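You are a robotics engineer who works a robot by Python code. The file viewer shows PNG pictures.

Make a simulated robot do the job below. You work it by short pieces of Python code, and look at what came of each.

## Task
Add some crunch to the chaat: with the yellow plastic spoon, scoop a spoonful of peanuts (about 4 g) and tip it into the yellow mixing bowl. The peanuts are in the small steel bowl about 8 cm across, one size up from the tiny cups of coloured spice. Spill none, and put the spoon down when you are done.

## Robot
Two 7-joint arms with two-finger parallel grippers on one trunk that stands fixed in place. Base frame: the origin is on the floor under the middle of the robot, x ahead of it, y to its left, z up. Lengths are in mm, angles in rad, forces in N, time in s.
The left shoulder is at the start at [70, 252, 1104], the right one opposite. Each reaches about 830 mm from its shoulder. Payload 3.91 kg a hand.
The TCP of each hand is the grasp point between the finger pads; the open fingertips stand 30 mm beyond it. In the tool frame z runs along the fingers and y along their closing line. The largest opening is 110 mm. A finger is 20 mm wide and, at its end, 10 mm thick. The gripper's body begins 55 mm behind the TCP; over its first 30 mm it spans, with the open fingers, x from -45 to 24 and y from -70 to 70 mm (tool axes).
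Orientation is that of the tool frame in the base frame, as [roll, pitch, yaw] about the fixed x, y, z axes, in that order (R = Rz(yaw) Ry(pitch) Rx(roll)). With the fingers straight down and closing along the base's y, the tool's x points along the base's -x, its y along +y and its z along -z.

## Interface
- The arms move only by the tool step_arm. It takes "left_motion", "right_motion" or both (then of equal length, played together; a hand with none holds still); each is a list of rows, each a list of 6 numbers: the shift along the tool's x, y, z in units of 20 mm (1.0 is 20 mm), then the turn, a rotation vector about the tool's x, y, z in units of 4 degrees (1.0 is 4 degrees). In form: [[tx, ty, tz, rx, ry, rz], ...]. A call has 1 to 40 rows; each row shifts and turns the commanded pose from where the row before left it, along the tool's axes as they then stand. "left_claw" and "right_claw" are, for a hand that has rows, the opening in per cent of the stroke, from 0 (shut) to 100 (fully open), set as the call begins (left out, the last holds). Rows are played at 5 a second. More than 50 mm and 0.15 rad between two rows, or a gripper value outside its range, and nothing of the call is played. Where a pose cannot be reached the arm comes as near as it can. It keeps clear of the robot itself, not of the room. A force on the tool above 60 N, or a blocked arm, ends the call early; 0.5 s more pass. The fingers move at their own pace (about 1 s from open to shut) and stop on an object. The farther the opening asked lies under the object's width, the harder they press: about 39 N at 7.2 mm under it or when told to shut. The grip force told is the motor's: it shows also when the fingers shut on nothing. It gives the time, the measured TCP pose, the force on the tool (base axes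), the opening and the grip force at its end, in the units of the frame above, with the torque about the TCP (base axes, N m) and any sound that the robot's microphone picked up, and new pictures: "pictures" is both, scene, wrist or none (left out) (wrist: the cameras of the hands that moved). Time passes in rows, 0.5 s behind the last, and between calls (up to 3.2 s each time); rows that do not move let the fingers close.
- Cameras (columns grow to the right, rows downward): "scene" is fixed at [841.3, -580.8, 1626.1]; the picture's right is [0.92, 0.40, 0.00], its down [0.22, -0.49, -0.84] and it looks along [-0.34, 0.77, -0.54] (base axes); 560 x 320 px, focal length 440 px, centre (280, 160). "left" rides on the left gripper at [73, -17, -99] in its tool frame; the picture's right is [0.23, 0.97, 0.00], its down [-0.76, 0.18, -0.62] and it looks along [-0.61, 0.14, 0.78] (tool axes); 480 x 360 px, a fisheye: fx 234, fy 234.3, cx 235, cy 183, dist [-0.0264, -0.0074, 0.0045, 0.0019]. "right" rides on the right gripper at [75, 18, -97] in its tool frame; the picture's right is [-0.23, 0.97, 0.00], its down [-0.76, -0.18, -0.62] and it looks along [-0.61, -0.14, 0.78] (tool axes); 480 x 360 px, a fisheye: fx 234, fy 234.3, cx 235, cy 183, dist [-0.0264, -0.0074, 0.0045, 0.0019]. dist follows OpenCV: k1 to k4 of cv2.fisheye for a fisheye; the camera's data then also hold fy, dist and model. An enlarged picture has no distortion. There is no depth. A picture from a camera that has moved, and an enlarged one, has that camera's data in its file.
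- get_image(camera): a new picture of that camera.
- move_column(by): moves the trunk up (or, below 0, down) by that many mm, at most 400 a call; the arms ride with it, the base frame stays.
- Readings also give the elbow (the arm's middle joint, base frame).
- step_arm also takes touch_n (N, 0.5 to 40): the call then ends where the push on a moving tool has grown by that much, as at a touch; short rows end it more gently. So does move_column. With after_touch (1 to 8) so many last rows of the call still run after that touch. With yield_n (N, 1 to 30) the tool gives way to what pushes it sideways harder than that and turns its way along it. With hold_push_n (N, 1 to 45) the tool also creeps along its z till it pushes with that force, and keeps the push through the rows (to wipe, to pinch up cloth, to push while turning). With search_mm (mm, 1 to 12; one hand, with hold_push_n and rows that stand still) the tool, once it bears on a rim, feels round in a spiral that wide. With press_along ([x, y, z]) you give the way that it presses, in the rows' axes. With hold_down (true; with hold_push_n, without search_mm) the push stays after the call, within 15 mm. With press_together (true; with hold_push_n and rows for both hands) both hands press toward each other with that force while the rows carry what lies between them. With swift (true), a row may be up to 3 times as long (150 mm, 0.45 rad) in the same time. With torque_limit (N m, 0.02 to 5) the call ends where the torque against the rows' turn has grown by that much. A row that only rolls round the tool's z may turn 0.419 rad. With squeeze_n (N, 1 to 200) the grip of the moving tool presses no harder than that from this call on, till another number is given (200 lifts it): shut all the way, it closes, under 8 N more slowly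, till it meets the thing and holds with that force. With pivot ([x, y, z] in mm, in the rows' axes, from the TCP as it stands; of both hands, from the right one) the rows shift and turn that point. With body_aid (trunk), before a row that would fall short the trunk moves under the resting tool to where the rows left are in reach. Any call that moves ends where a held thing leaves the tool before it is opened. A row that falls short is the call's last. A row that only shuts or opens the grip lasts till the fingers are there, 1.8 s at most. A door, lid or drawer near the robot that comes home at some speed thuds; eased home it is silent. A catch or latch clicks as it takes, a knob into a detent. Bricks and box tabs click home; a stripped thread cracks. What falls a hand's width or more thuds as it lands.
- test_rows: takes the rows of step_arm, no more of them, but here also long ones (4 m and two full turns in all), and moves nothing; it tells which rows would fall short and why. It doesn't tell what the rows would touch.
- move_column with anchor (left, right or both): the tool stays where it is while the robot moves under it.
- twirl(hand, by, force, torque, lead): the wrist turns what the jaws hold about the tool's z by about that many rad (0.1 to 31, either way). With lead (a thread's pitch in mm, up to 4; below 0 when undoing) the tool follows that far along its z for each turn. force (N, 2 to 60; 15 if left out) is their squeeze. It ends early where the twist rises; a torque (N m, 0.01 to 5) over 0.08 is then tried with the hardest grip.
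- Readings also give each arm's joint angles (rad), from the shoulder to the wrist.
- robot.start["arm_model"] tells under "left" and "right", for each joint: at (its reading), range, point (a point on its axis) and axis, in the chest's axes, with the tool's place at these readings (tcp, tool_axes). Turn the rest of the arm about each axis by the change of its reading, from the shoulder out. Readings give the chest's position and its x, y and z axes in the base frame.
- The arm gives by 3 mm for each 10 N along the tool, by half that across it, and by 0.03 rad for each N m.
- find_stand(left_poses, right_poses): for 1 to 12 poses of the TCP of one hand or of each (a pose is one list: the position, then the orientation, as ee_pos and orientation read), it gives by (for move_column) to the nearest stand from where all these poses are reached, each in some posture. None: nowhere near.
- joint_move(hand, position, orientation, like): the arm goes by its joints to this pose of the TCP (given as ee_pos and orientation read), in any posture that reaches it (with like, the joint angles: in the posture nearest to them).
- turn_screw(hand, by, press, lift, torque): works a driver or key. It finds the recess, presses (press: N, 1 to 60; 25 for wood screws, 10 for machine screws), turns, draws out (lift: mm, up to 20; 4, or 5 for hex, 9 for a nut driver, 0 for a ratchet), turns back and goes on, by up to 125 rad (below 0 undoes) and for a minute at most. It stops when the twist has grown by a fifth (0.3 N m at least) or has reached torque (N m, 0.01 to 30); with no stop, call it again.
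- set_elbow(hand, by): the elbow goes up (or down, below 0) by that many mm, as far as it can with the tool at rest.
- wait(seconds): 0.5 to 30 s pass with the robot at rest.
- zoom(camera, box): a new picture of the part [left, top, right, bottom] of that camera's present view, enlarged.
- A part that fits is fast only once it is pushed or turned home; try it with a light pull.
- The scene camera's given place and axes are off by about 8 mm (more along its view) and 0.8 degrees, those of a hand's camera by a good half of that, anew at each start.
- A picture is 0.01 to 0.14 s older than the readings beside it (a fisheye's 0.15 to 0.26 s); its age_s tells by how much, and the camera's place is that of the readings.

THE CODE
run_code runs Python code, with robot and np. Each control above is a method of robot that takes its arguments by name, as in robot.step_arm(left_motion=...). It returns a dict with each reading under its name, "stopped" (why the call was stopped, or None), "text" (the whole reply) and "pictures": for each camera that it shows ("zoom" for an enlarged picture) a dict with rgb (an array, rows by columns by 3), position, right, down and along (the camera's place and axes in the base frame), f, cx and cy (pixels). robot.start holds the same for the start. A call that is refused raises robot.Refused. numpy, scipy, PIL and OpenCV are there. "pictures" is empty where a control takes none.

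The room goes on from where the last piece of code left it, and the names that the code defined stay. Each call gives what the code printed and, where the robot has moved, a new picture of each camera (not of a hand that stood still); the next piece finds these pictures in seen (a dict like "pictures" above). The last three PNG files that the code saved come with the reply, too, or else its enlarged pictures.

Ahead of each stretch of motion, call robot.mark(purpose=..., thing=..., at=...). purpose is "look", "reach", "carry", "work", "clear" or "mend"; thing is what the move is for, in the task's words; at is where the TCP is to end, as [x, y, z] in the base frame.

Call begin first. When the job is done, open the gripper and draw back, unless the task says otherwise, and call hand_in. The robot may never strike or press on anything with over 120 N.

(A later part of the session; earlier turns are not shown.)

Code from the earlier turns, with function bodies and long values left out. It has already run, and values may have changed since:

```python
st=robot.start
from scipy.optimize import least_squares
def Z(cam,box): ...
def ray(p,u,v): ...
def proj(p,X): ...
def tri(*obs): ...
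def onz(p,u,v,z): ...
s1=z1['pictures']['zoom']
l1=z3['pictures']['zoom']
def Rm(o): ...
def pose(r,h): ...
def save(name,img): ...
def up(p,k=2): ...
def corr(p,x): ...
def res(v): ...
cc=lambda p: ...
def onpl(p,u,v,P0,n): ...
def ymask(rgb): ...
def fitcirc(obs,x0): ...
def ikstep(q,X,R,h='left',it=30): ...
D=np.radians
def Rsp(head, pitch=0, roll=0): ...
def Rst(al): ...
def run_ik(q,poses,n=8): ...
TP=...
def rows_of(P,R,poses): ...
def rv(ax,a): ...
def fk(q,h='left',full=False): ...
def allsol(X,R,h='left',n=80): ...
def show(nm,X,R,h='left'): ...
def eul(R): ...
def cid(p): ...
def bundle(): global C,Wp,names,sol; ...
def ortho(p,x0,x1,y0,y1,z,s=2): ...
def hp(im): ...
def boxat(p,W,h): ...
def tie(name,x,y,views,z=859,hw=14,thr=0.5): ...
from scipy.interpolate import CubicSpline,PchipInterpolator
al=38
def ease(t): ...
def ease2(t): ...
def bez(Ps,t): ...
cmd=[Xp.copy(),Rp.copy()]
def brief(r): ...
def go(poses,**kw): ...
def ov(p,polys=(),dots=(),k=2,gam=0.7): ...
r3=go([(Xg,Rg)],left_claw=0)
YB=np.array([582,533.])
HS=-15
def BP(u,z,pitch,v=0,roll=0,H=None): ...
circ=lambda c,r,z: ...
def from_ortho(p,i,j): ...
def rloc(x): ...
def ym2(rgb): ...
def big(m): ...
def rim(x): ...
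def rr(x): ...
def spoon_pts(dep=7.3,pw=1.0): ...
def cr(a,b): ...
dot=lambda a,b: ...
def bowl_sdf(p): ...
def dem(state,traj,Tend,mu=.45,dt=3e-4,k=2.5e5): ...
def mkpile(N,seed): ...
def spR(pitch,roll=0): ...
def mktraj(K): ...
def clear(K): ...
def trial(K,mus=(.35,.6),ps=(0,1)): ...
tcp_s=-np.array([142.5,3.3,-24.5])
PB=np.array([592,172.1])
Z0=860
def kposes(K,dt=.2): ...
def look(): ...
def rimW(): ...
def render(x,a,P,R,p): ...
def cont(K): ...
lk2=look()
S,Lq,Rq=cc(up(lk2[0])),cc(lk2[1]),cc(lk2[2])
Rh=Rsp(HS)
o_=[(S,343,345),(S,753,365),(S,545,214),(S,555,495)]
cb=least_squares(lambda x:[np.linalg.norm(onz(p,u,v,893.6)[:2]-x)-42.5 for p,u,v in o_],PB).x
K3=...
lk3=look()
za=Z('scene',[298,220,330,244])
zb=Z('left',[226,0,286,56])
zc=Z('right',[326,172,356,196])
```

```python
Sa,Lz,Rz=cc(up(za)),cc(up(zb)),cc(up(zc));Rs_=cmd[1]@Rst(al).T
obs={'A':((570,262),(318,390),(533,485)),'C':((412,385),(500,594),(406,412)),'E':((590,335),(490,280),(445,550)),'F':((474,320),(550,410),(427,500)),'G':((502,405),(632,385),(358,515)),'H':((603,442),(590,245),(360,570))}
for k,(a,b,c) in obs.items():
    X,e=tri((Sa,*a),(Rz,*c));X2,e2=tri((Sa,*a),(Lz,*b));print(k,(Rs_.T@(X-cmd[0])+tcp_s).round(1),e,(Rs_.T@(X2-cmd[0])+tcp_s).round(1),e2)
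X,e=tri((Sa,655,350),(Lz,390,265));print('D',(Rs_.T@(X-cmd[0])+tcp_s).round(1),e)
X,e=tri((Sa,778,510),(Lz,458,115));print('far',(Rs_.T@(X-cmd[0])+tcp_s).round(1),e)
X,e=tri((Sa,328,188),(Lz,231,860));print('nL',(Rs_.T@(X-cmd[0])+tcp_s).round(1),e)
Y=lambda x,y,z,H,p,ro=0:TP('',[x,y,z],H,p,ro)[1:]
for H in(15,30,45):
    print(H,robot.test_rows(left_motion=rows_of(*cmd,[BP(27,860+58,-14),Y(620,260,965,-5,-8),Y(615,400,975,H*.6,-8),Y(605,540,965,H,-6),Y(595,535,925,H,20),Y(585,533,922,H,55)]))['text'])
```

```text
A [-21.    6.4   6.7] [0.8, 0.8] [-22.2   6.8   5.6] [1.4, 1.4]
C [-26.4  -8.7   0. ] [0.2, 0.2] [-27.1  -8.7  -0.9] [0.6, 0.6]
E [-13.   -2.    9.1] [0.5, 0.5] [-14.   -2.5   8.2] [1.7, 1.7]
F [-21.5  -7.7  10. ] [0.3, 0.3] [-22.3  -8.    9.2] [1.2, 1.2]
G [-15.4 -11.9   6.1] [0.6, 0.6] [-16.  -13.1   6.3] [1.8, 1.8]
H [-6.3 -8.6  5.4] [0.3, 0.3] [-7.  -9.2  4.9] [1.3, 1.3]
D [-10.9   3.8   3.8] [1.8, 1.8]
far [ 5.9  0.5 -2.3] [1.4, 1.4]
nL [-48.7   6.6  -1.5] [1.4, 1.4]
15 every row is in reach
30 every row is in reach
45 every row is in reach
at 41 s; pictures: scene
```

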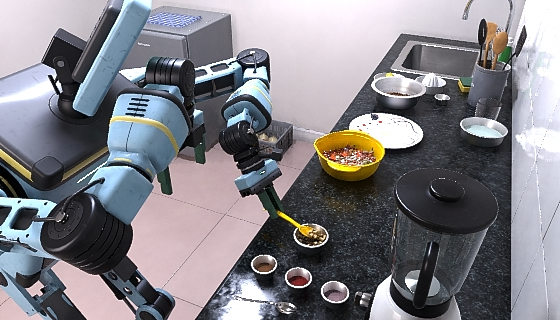

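```python
def kposes(K,dt=.2):
    f=PchipInterpolator(K[:,0],K[:,1:]);return [BP(a[0],Z0+a[1],a[2],a[3],a[4]) for a in f(np.arange(dt,K[-1,0]+1e-6,dt))]
K4=np.array([[0,27.5,40,2.5,.3,0],[.4,26.5,40.5,2.3,.4,0],[1.0,24.5,44,0,1,-.5],[2.0,23,53,-7,2,-2],[3.0,22.5,61,-13,2.5,-3],[3.4,22.5,62,-14,2.5,-3]])
robot.mark(purpose='work',thing='peanuts',at=kposes(K4)[-1][0].round().tolist())
r8=go(kposes(K4));lk4=look()
save('a.png',ov(lk4[0],[circ(cb,42.5,893.6)],gam=.9))
```

```text
t 44.8 stop None P [474.  204.2 911.6] err [-0.5  0.1  0.2] [ 0.002 -0.001  0.005] F [-0.5, 0.1, -0.5] M [0.02, 0.03, -0.02] w 12.6 39.1 
 q [2.192, 1.096, -1.986, 2.463, 0.407, -1.037, -1.623] elb [247.5, 535.7, 1109.1] chest [52.3, 0.4, 1111.9]
["left joints allow a turn about the tool's z of: [1.745, -6.283]"]
at 45 s; pictures: scene, left, b.png, a.png
```

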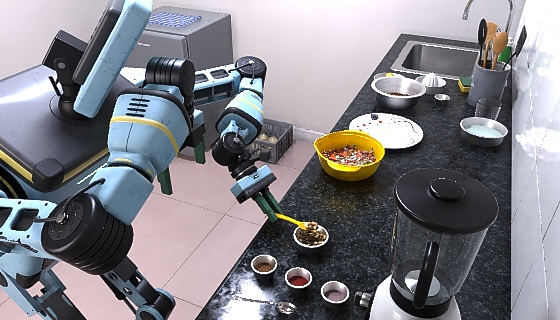

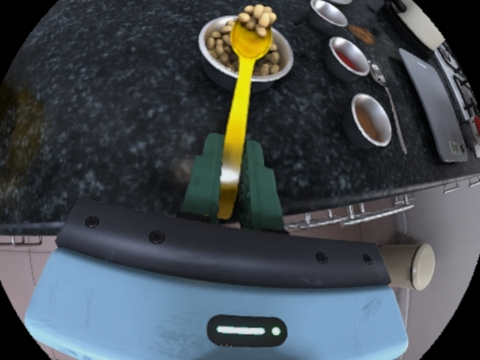

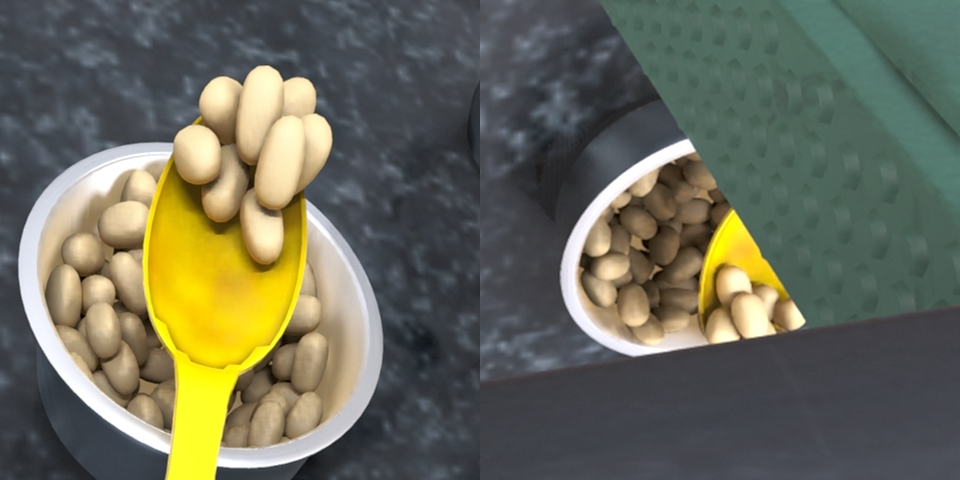

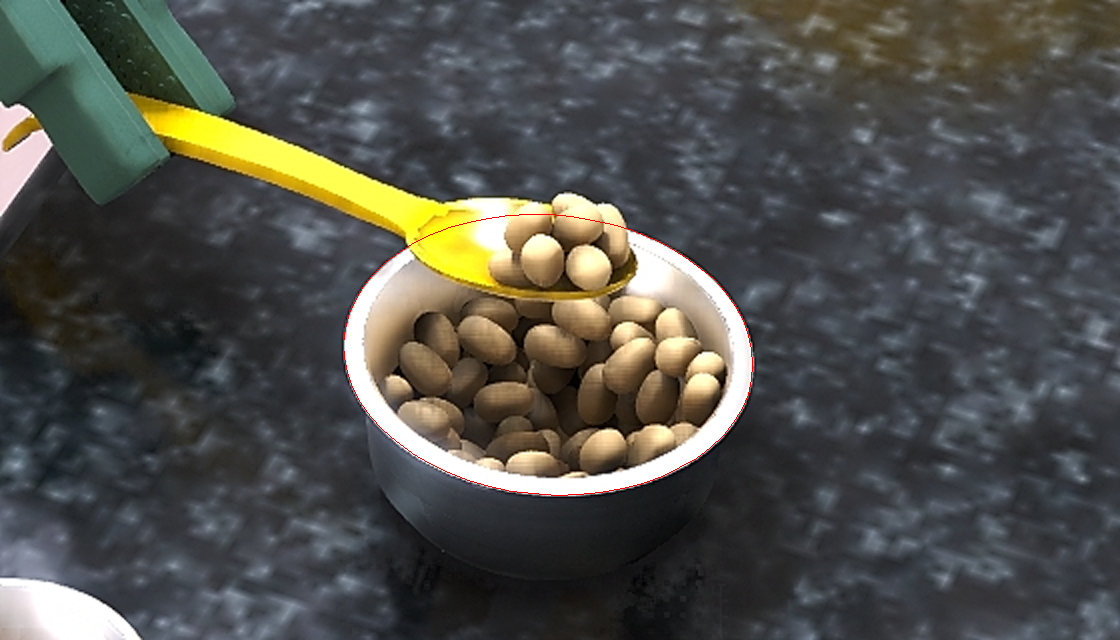

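```python
for a,b in[((253,155),(260,233)),((295,143),(290,274)),((272,149),(273,252))]:print(tri((cc(s1),*a),(cc(l1),*b)))
obs=[(cc(s1),*uv) for uv in[(439,130),(420,96),(420,163),(380,180),(215,146),(270,61)]]+[(cc(l1),*uv) for uv in[(97,318),(240,435),(399,300),(130,398),(350,403),(125,254),(375,253)]]
yb=fitcirc(obs,[580,520,930,100]);print(yb)
tp0=cmd[0]-cmd[1]@Rst(al).T@tcp_s;print(tp0)
HT=45;tp1=np.array([592,545,966.]);n=38;ps=[]
for t in np.arange(1,n+1)/n:
    s=.5*(ease(t)+ease2(t));X=bez([tp0,tp0+[2,50,45],[612,400,990],tp1],s)
    p=-14+8*ease2(min(1,t/.45))+6*ease2(np.clip((t-.6)/.4,0,1))
    ps.append(Y(*X,HS+(HT-HS)*s,p,-3+2*s))
    fl=ps[-1][0]+ps[-1][1]@[-10,0,30]
    if len(ps)%2==0:print(round(t,2),X.round(),round(p),'finger',fl.round(),np.linalg.norm(fl[:2]-YB).round())
Xs=np.array([tp0]*2+[a-b@Rst(al).T@tcp_s for a,b in ps]+[tp1]);print('acc',np.linalg.norm(np.diff(Xs,2,axis=0),axis=1).max()*25)
print(robot.test_rows(left_motion=rows_of(*cmd,ps+[Y(588,540,922,HT,25),Y(582,533,920,HT,68)]))['text'])
za=Z('scene',[298,214,330,238])
```

```text
(array([530.9, 532. , 886.4]), [0.5, 0.5])
(array([559.2, 562.5, 888.4]), [0.1, 0.1])
(array([543.6, 545.1, 888.1]), [0.1, 0.1])
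(array([582.338, 534.24 , 935.804, 101.959]), np.float64(2.273660643455301))
[614.38  168.691 922.   ]
0.05 [614. 169. 923.] -14 finger [491. 198. 886.] 347.0
0.11 [614. 172. 925.] -13 finger [490. 199. 890.] 347.0
0.16 [615. 177. 928.] -12 finger [489. 200. 897.] 346.0
0.21 [615. 185. 934.] -10 finger [487. 203. 905.] 343.0
0.26 [615. 198. 940.] -9 finger [486. 209. 914.] 338.0
0.32 [615. 216. 947.] -8 finger [485. 218. 924.] 330.0
0.37 [614. 240. 955.] -7 finger [484. 231. 934.] 317.0
0.42 [614. 269. 962.] -6 finger [484. 249. 942.] 300.0
0.47 [612. 303. 967.] -6 finger [485. 272. 949.] 279.0
0.53 [610. 340. 972.] -6 finger [487. 297. 953.] 254.0
0.58 [608. 378. 975.] -6 finger [489. 324. 956.] 228.0
0.63 [606. 416. 976.] -6 finger [492. 352. 957.] 203.0
0.68 [603. 450. 975.] -5 finger [494. 377. 958.] 179.0
0.74 [600. 480. 974.] -4 finger [496. 400. 958.] 158.0
0.79 [597. 505. 971.] -3 finger [498. 419. 959.] 142.0
0.84 [595. 524. 969.] -2 finger [499. 433. 959.] 130.0
0.89 [593. 536. 967.] -1 finger [500. 442. 960.] 122.0
0.95 [592. 543. 966.] 0 finger [501. 448. 960.] 118.0
1.0 [592. 545. 966.] 0 finger [501. 449. 961.] 116.0
acc 38.47144211412946
left hand would fall short: row 40 (row 40: joint 6 at its end (1 is at the shoulder); short by 11.0 mm and 0.087 rad; no clear posture reaches the last pose from here; it does with the tool turned by [0.367, -0.367, 0.0] rad about the base axes; with body_aid the robot looks for a place from which the rows are in reach)
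at 45 s; pictures: scene, 152_zoom.png
```

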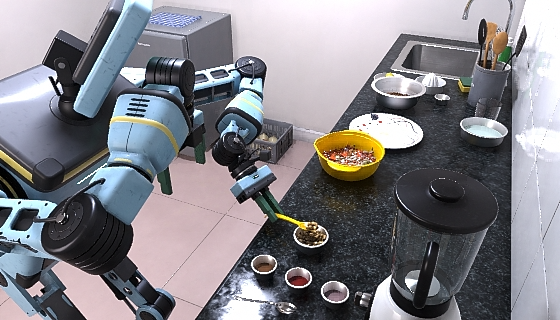

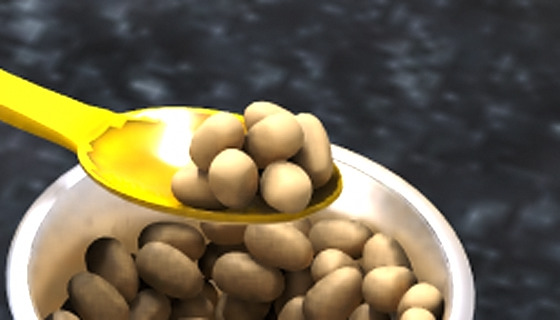

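```python
HT=55;tp1=np.array([586,545,962.]);n=36;ps=[]
for t in np.arange(1,n+1)/n:
    s=ease2(t);X=bez([tp0,tp0+[2,50,45],[608,400,990],tp1],s)
    p=-14+7*ease2(min(1,t/.45))+7*ease2(np.clip((t-.66)/.34,0,1))
    ps.append(Y(*X,HS+(HT-HS)*s,p,-3+1*s))
t_=robot.test_rows(left_motion=rows_of(*cmd,ps+[Y(582,540,912,HT,28),Y(576,532,906,HT,62)]));print(t_['text'])
if t_['text'].startswith('every'):
    robot.mark(purpose='carry',thing='spoonful of peanuts',at=ps[-1][0].round().tolist())
    r9=go(ps,touch_n=8)
    za=Z('scene',[305,120,395,185]);zb=Z('left',[190,0,320,100])
    save('a.png',up(za)['rgb']);save('b.png',up(zb)['rgb']);before=(za,zb)
```

```text
every row is in reach
t 56.7 stop None P [505.7 426.2 986.4] err [-0.6 -0.7 -0.2] [-0.002  0.001  0.002] F [0.3, 0.2, -0.3] M [0.02, 0.01, -0.01] w 12.6 38.5 
 q [2.382, 1.192, -1.82, 2.084, 1.031, -1.684, -1.323] elb [213.7, 551.5, 1140.9] chest [52.3, -1.1, 1114.3]
["left joints allow a turn about the tool's z of: [1.745, -4.363]"]
at 57 s; pictures: scene, left, a.png, b.png
```

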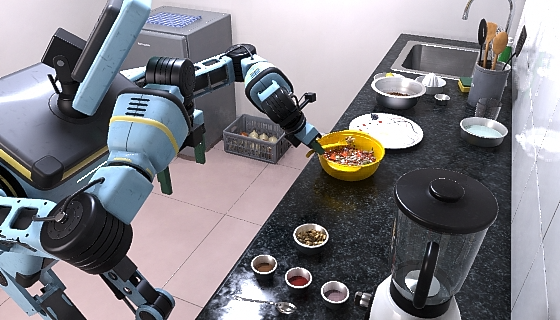

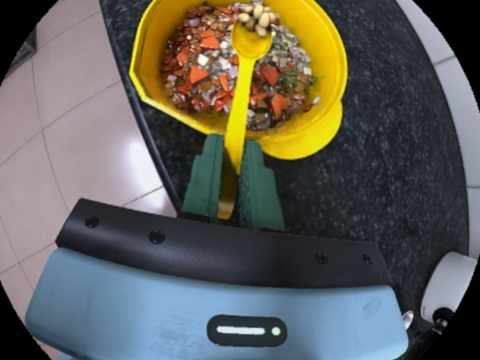

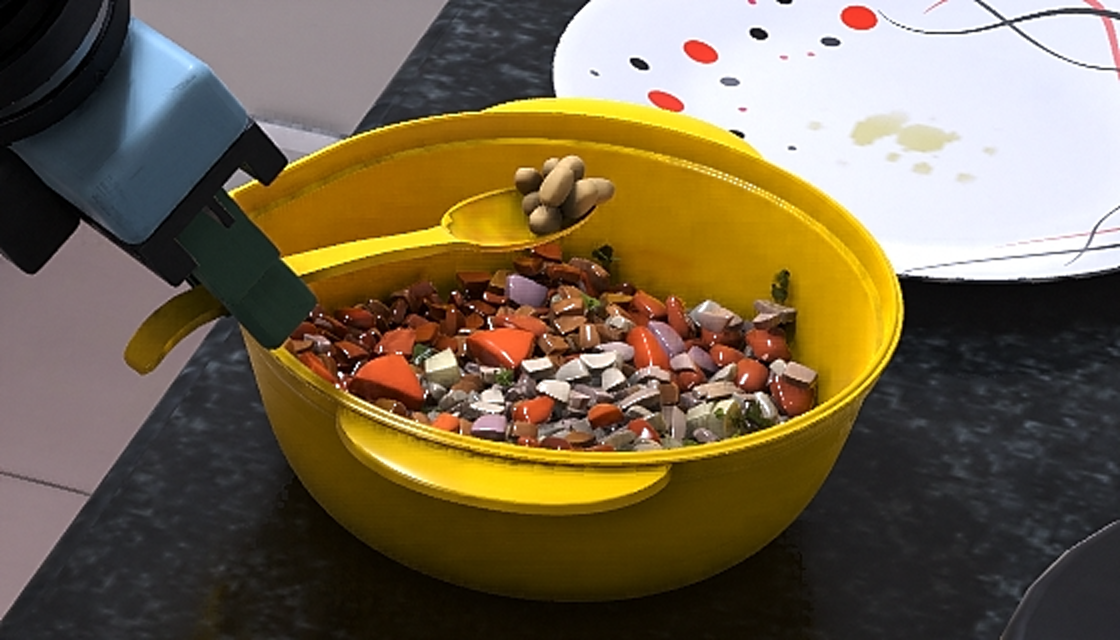

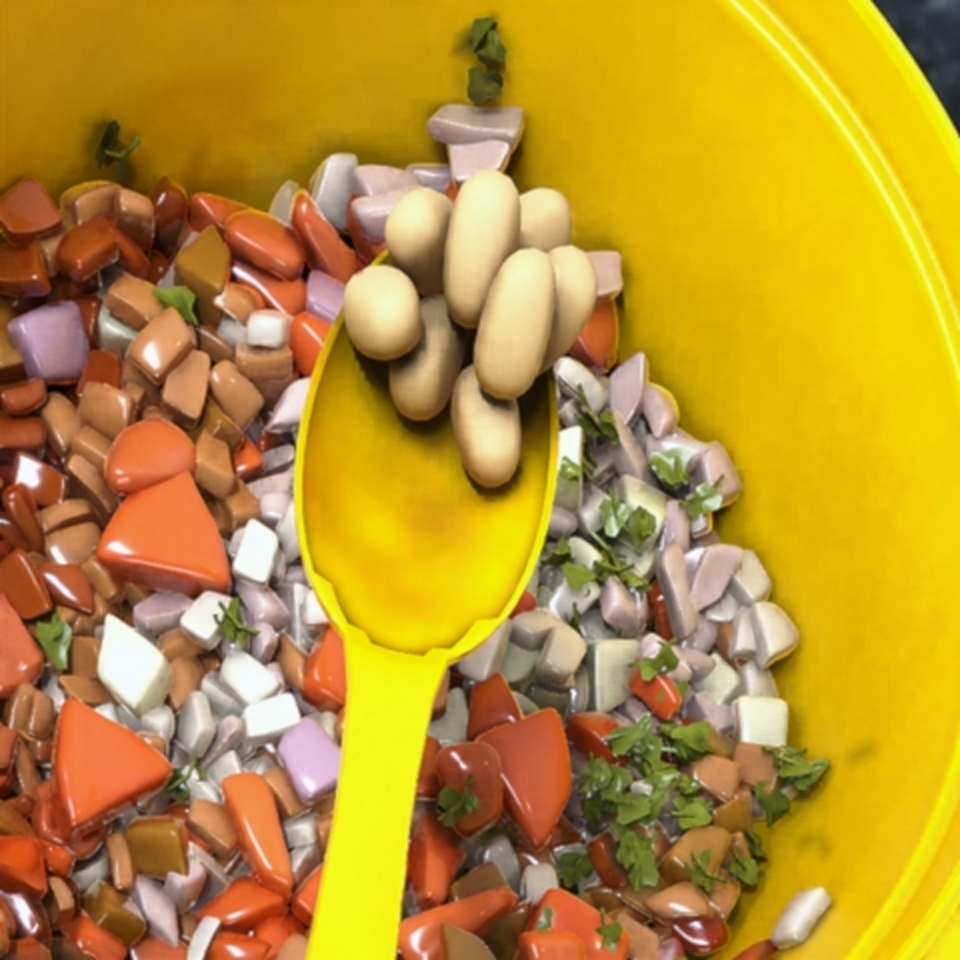

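```python
K=np.array([[0,586,545,962,0,-2],[.3,585.8,544.8,959,1.2,-2],[1.4,584,542,922,19,-1],[2.2,581,538,909,33,0],[3.6,576.3,532.4,907,60,0],[4.0,576,532,907,62,0]])
f=PchipInterpolator(K[:,0],K[:,1:]);ps=[Y(a[0],a[1],a[2],HT,a[3],a[4]) for a in f(np.arange(.2,4.001,.2))]
robot.mark(purpose='work',thing='peanuts into the yellow mixing bowl',at=ps[-1][0].round().tolist())
r10=go(ps)
za=Z('scene',[305,120,395,185]);zb=Z('left',[190,0,320,100])
save('a.png',up(za)['rgb']);save('b.png',up(zb)['rgb'])
```

```text
t 61.0 stop None P [ 553.8  493.5 1046.1] err [1.1 0.5 1.8] [ 0.007 -0.002  0.003] F [0.2, 0.6, 1.1] M [0.0, 0.01, 0.0] w 12.6 38.8 
 q [2.36, 0.86, -1.726, 0.73, 1.981, -2.009, -2.217] elb [301.0, 483.8, 1163.9] chest [52.3, -1.2, 1113.9]
["left joints allow a turn about the tool's z of: [0.698, -5.236]"]
at 61 s; pictures: scene, left, a.png, b.png
```

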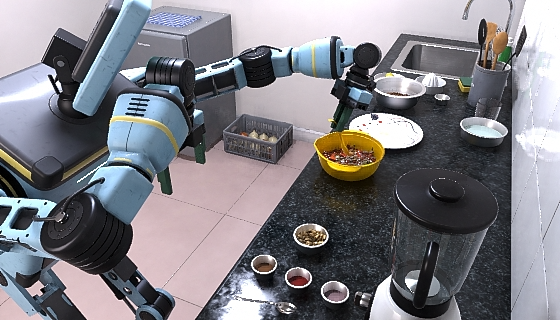

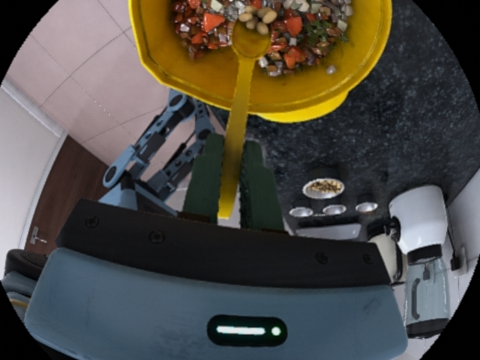

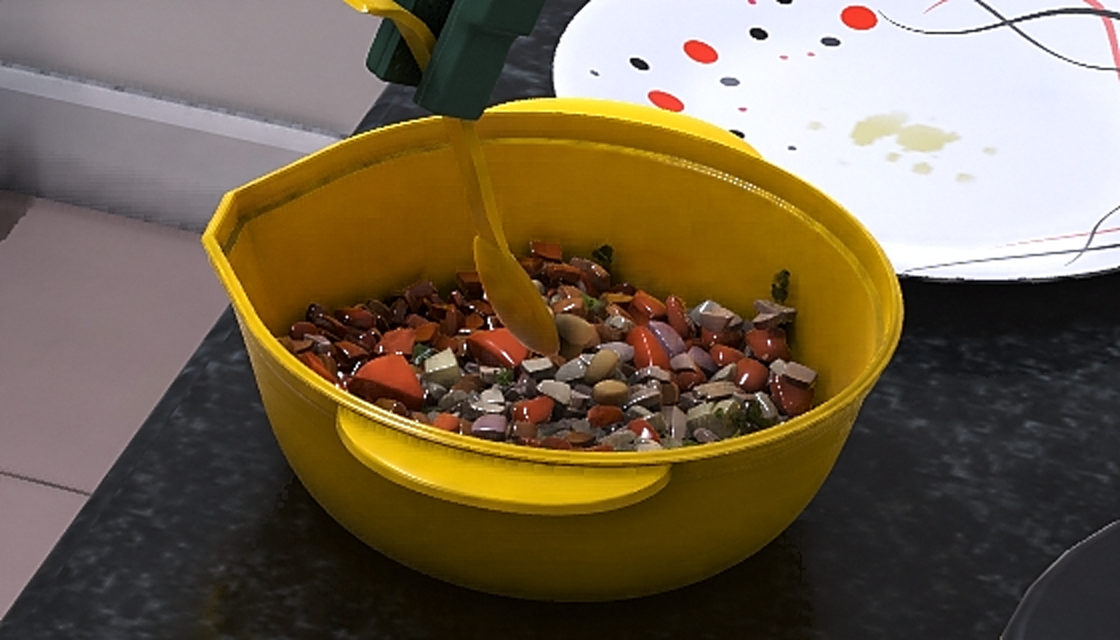

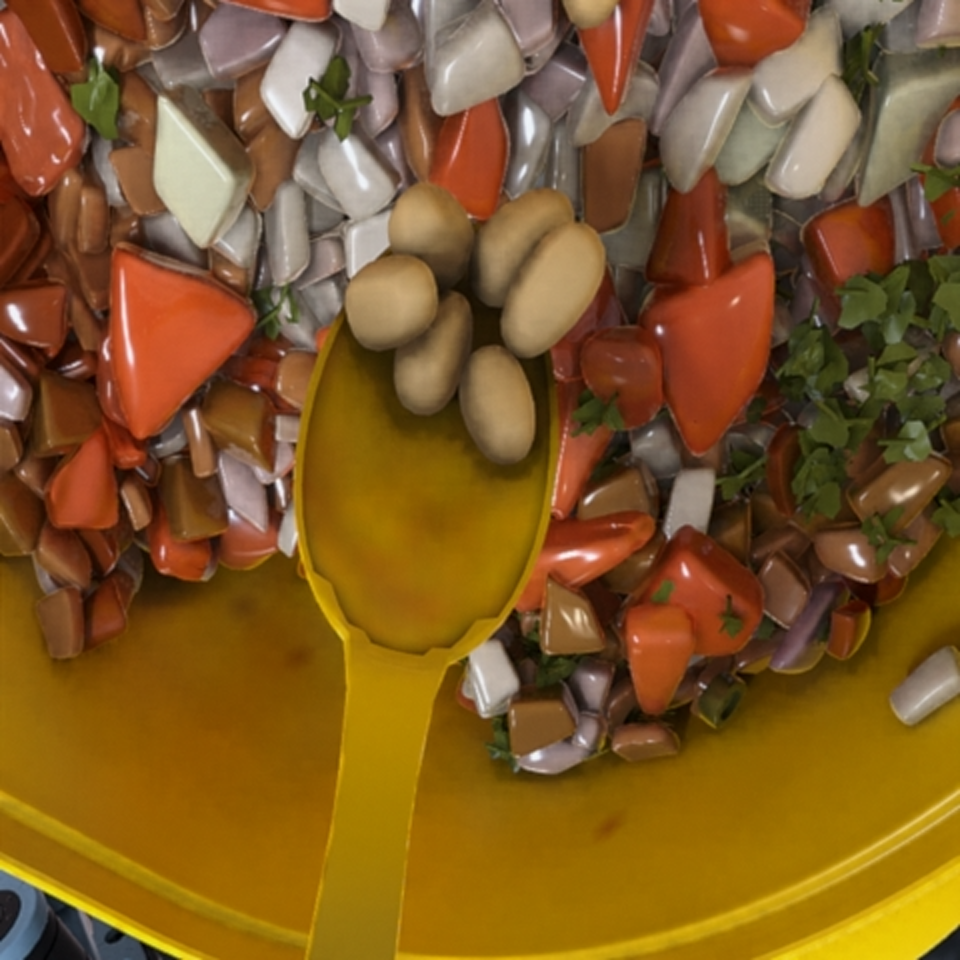

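```python
za=Z('scene',[325,130,380,175]);zb=Z('left',[190,0,320,100])
save('a.png',up(za)['rgb']);save('b.png',zb['rgb'])
for nm,pp in{'rollR':[Y(576,532,907,HT,55,30),Y(576,532,907,HT,48,60),Y(576,532,907,HT,45,85)],'rollL':[Y(576,532,907,HT,58,-30),Y(576,532,907,HT,55,-60),Y(576,532,907,HT,52,-90)],'rollL2':[Y(576,532,907,HT,62,-30),Y(576,532,907,HT,62,-60),Y(576,532,907,HT,62,-90)]}.items():
    print(nm,robot.test_rows(left_motion=rows_of(*cmd,pp))['text'])
```

```text
rollR every row is in reach
rollL every row is in reach
rollL2 every row is in reach
at 61 s; pictures: scene, a.png, b.png
```

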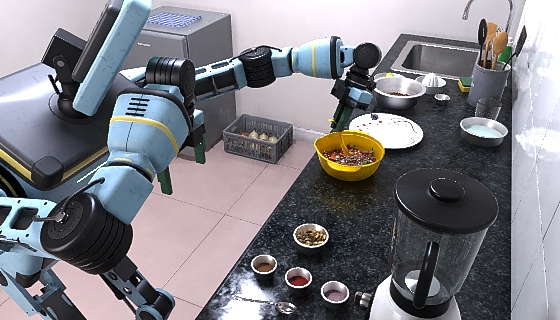

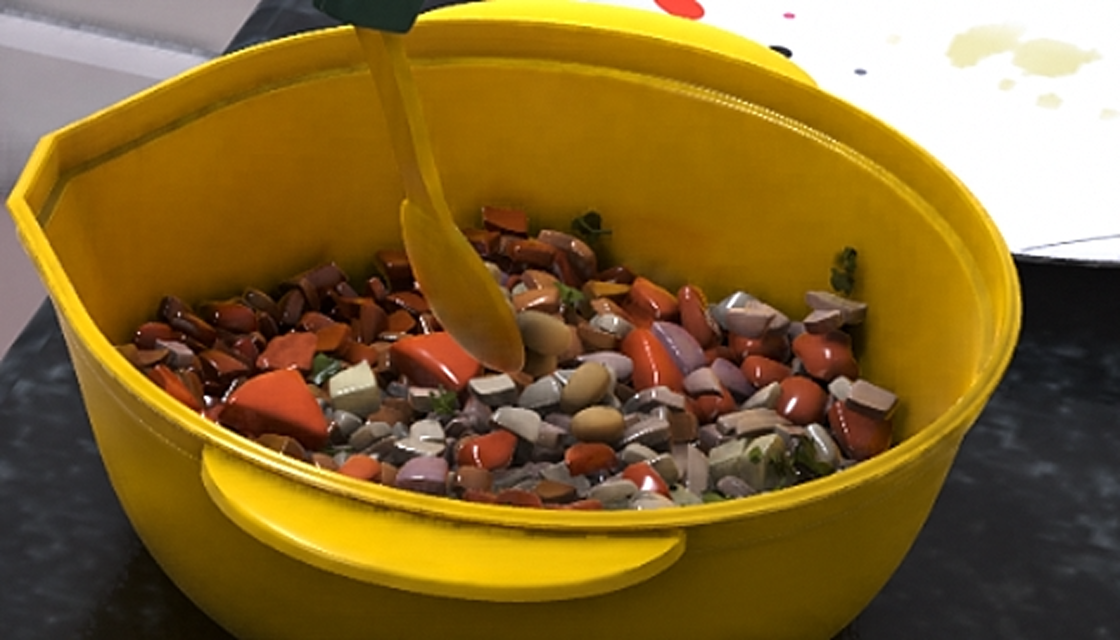

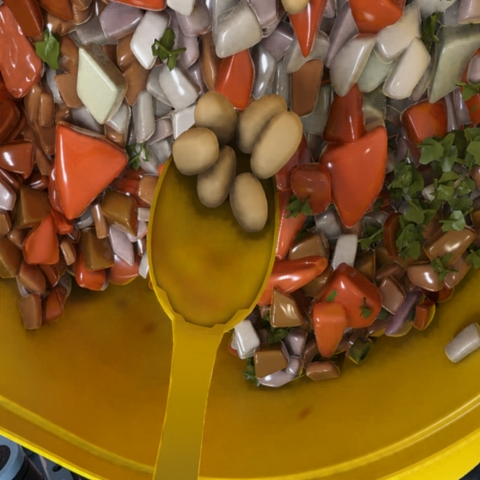

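```python
qn=np.array(r10['left_joint angles']);qput=np.array(r3['left_joint angles']);out=[]
for H in(10,25,40,55,70):
  for p in(50,62,72):
    for ro in(-105,105):
        q=qn.copy();bad=0
        for t in np.linspace(0,1,7)[1:]:
            X,R=Y(580,532,908,HT+(H-HT)*t,62+(p-62)*t,ro*t);q,ep,er=ikstep(q,X,R,it=10);bad=max(bad,ep)
        out.append((round(np.linalg.norm(q-qn)+np.linalg.norm(q-qput),2),H,p,ro,round(np.degrees(np.arccos(Rsp(H,p,ro)[2,2]))),round(bad,1),q.round(2),X.round(),(X+R@[73,-17,-99]).round()))
for o in sorted(out,key=lambda a:a[0])[:14]:print(*o)
```

```text
3.31 10 72 -105 95 0.0 [ 2.16  1.44 -1.53  1.21  2.49 -1.29 -1.62] [ 529.  548. 1043.] [ 463.  652. 1031.]
3.58 25 72 -105 95 0.0 [ 2.2   1.58 -1.57  1.51  2.33 -0.96 -1.3 ] [ 527.  534. 1043.] [ 436.  618. 1031.]
3.69 10 62 -105 97 0.0 [ 2.14  1.57 -1.58  1.39  2.59 -1.11 -1.8 ] [ 507.  544. 1032.] [ 444.  649. 1013.]
3.87 40 72 -105 95 0.0 [ 2.23  1.65 -1.59  1.75  1.97 -0.73 -0.82] [ 528.  521. 1043.] [ 419.  578. 1031.]
3.94 25 62 -105 97 0.0 [ 2.19  1.7  -1.63  1.69  2.36 -0.77 -1.46] [ 506.  525. 1032.] [ 418.  610. 1013.]
4.07 55 50 105 100 16.4 [ 2.57  0.45 -2.55  1.38  1.49 -1.99 -3.  ] [ 542.  438. 1011.] [ 635.  356. 1004.]
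4.1 70 50 105 100 22.7 [ 2.41  0.3  -2.57  0.91  1.66 -2.01 -3.  ] [ 568.  431. 1011.] [ 679.  376. 1004.]
4.12 70 62 105 97 94.7 [ 2.4   0.33 -2.55  0.75  1.68 -2.01 -3.  ] [ 576.  453. 1029.] [ 686.  397. 1025.]
4.18 40 62 105 97 26.4 [ 2.74  0.56 -2.57  1.57  1.42 -1.82 -3.  ] [ 537.  466. 1029.] [ 604.  362. 1025.]
4.21 40 62 -105 97 0.0 [ 2.19  1.74 -1.62  1.92  1.82 -0.54 -0.81] [ 511.  506. 1032.] [ 403.  565. 1013.]
4.25 10 50 -105 100 0.0 [ 2.17  1.7  -1.71  1.54  2.75 -0.95 -2.11] [ 483.  540. 1015.] [425. 646. 987.]
4.26 40 50 105 100 15.9 [ 2.69  0.58 -2.57  1.72  1.29 -1.91 -3.  ] [ 519.  451. 1011.] [ 587.  348. 1004.]
4.39 55 72 -105 95 0.0 [ 2.25  1.66 -1.61  1.93  1.42 -0.68 -0.15] [ 533.  508. 1043.] [ 412.  535. 1031.]
4.42 25 62 105 97 41.2 [ 2.88  0.68 -2.57  1.83  1.24 -1.69 -3.  ] [ 521.  479. 1029.] [ 560.  361. 1025.]
at 61 s; pictures: none, as the robot has not moved
```

```python
n=16;ps=[]
for t in np.arange(1,n+1)/n:
    s=ease2(t);ps.append(Y(576+5*s,532,907+2*s,HT+(25-HT)*s,62+10*s*s,-105*s))
rows=np.array(rows_of(*cmd,ps));print(np.linalg.norm(rows[:,3:],axis=1).max()*D(4))
t_=robot.test_rows(left_motion=rows.tolist());print(t_['text'])
if t_['text'].startswith('every'):
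    robot.mark(purpose='work',thing='peanuts into the yellow mixing bowl',at=ps[-1][0].round().tolist())
    r11=go(ps)
    za=Z('scene',[325,130,380,175]);zb=Z('left',[190,0,320,100])
    save('a.png',up(za)['rgb']);save('b.png',up(zb)['rgb'])
```

```text
0.12961031583335172
every row is in reach
t 64.8 stop None P [ 527.9  535.2 1042.9] err [-0.1  0.9 -0.7] [ 0.004 -0.002 -0.001] F [0.0, 0.1, -0.6] M [-0.02, -0.02, 0.0] w 12.6 39.2 
 q [2.149, 1.578, -1.524, 1.511, 2.332, -0.965, -1.307] elb [98.3, 587.1, 1108.3] chest [52.4, -1.1, 1113.9]
["left joints allow a turn about the tool's z of: [1.571, -4.189]"]
at 65 s; pictures: scene, left, a.png, b.png
```

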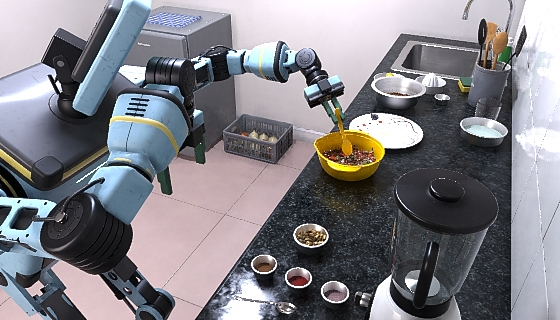

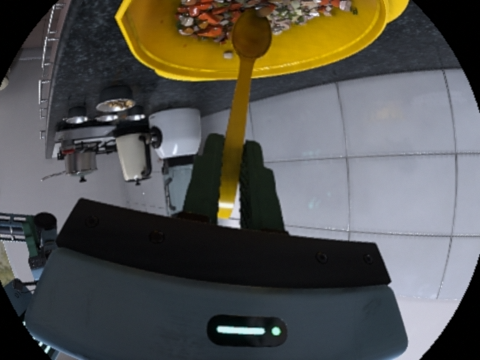

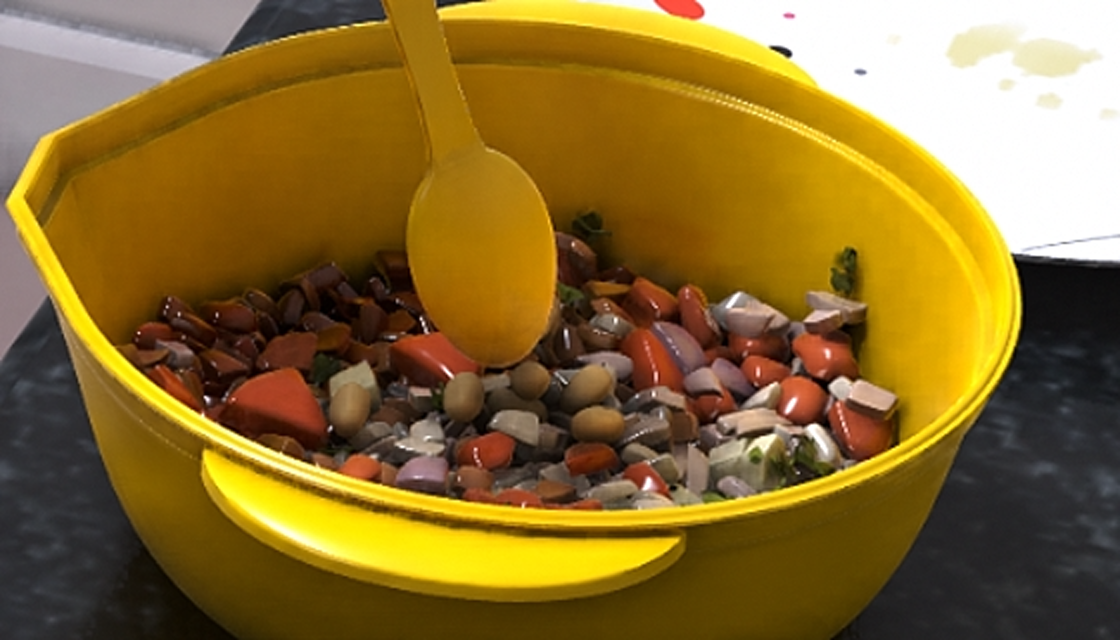

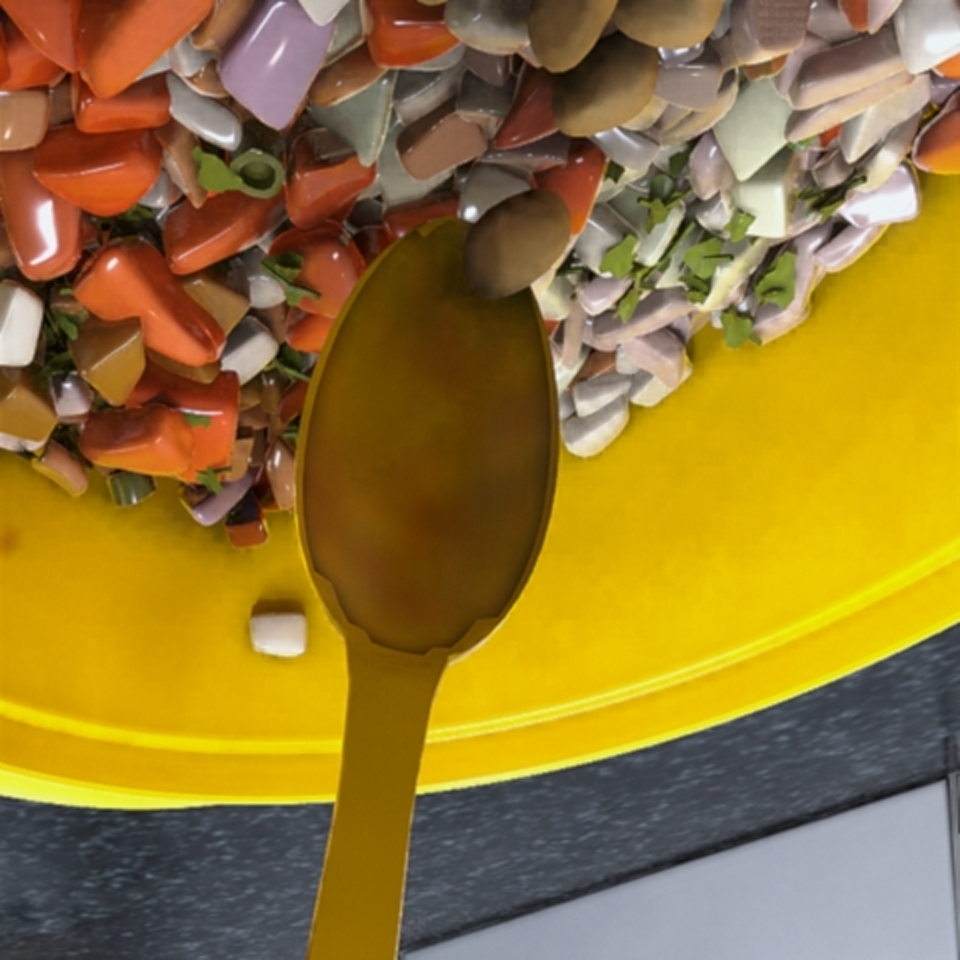

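```python
za=Z('scene',[335,138,365,166]);zb=Z('left',[224,0,284,56]);zc=Z('right',[430,110,480,190])
save('a.png',up(za)['rgb']);save('b.png',np.hstack([np.clip((zb['rgb']/255.)**.6*255,0,255),zc['rgb']]))
Rs_=cmd[1]@Rst(al).T;print(Rs_);tpn=cmd[0]-Rs_@tcp_s
qn=np.array(r11['left_joint angles'])
for dp,dr in((20,0),(35,0),(30,-20),(25,-35)):
    q=qn.copy();pp=[]
    for t in(.25,.5,.75,1):
        R=rv([0,0,1],-D(dr)*t)@Rs_@rv([0,1,0],D(dp)*t);X=tpn+R@tcp_s;pp.append((X,R@Rst(al)));q,ep,er=ikstep(q,*pp[-1])
    print(dp,dr,np.degrees(np.arccos(R[2,2])).round(),X.round(),'cam',(X+pp[-1][1]@[73,-17,-99]).round(),'wr',(X-190*pp[-1][1][:,2]).round(),q.round(2),ep,robot.test_rows(left_motion=rows_of(*cmd,pp))['text'])
print('far steel bowl',onz(cc(st['pictures']['scene']),398,88,930),'plate',onz(cc(st['pictures']['scene']),385,131,870))
```

```text
[[ 0.28  -0.723 -0.631]
 [ 0.131 -0.623  0.771]
 [-0.951 -0.298 -0.08 ]]
20 0 114.0 [ 503.  573. 1024.] cam [428. 658. 972.] wr [ 372.  705. 1065.] [ 2.2   1.6  -1.8   1.29  2.86 -1.08 -1.9 ] 20.25051919312925 left hand would fall short: row 4 (row 4: joint 1, 5 at its end (1 is at the shoulder); short by 3.0 mm and 0.017 rad; another posture of the arm reaches the last pose; with body_aid the robot looks for a place from which the rows are in reach)
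35 0 128.0 [490. 599. 999.] cam [432. 677. 922.] wr [368. 744. 994.] [ 0.67  1.31 -0.08  1.03  2.86 -1.37 -1.95] 17.913502918728597 left hand would fall short: row 3, 4 (row 3: joint 1, 5 at its end (1 is at the shoulder); short by 19.0 mm and 0.122 rad; another posture of the arm reaches the last pose; with body_aid the robot looks for a place from which the rows are in reach)
30 -20 123.0 [ 479.  558. 1008.] cam [391. 611. 939.] wr [ 312.  648. 1018.] [ 2.85  1.93 -2.31  1.68  2.79 -0.65 -1.79] 2.3437142008433856e-13 every row is in reach
25 -35 118.0 [ 484.  525. 1016.] cam [380. 553. 956.] wr [ 300.  564. 1042.] [ 2.35  1.9  -1.96  2.01  2.35 -0.09 -1.23] 1.8955383894232306e-12 every row is in reach
far steel bowl [ 622.  1057.9  930. ] plate [635.9 804.6 870. ]
at 65 s; pictures: scene, a.png, b.png
```

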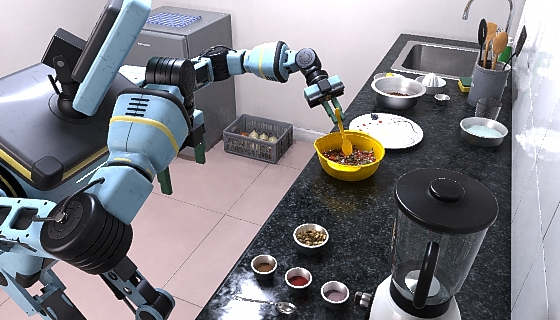

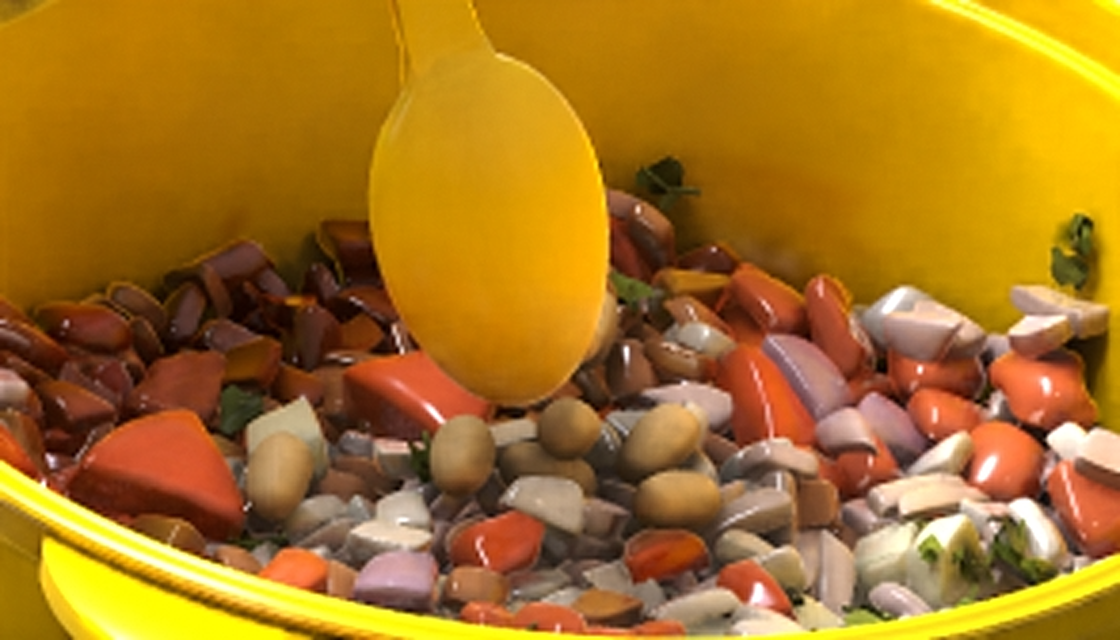

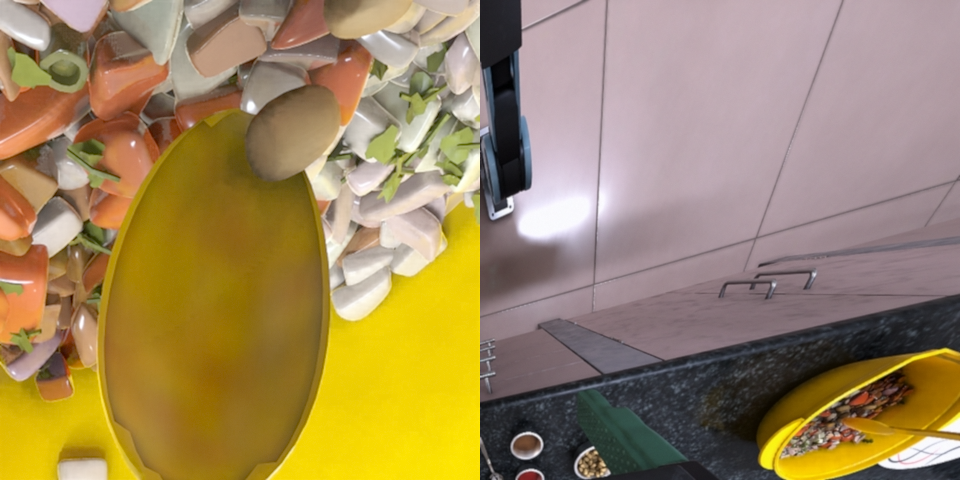

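```python
X_,e=tri((cc(up(za)),578,322),(cc(zb),293,132));print(X_,e,(Rs_.T@(X_-cmd[0])+tcp_s).round(1))
n=7;ps=[]
for t in np.arange(1,n+1)/n:
    s=ease2(t);R=rv([0,0,1],D(24)*s)@Rs_@rv([0,1,0],D(30)*s);ps.append((tpn+R@tcp_s,R@Rst(al)))
rows=np.array(rows_of(*cmd,ps));print(np.linalg.norm(rows[:,3:],axis=1).max()*D(4))
t_=robot.test_rows(left_motion=rows.tolist());print(t_['text'])
if t_['text'].startswith('every'):
    robot.mark(purpose='work',thing='peanuts into the yellow mixing bowl',at=ps[-1][0].round().tolist())
    r12=go(ps)
    za=Z('scene',[325,130,380,175]);zb=Z('left',[190,0,320,100])
    save('a.png',up(za)['rgb']);save('b.png',zb['rgb'])
```

```text
[582.1 540.3 916.9] [2.3, 2.3] [-6.1 -8.3  5.1]
0.12011469886813439
every row is in reach
t 66.7 stop None P [ 476.9  550.  1008.2] err [-0.6 -0.3 -0.1] [-0.002 -0.003 -0.   ] F [-0.9, -0.1, 0.2] M [0.02, 0.01, -0.03] w 12.6 38.6 
 q [2.697, 1.936, -2.227, 1.77, 2.88, -0.517, -1.852] elb [1.7, 568.1, 1033.0] chest [52.7, -0.1, 1113.4]
["left joints allow a turn about the tool's z of: [1.396, -4.712]"]
at 67 s; pictures: scene, left, a.png, b.png
```

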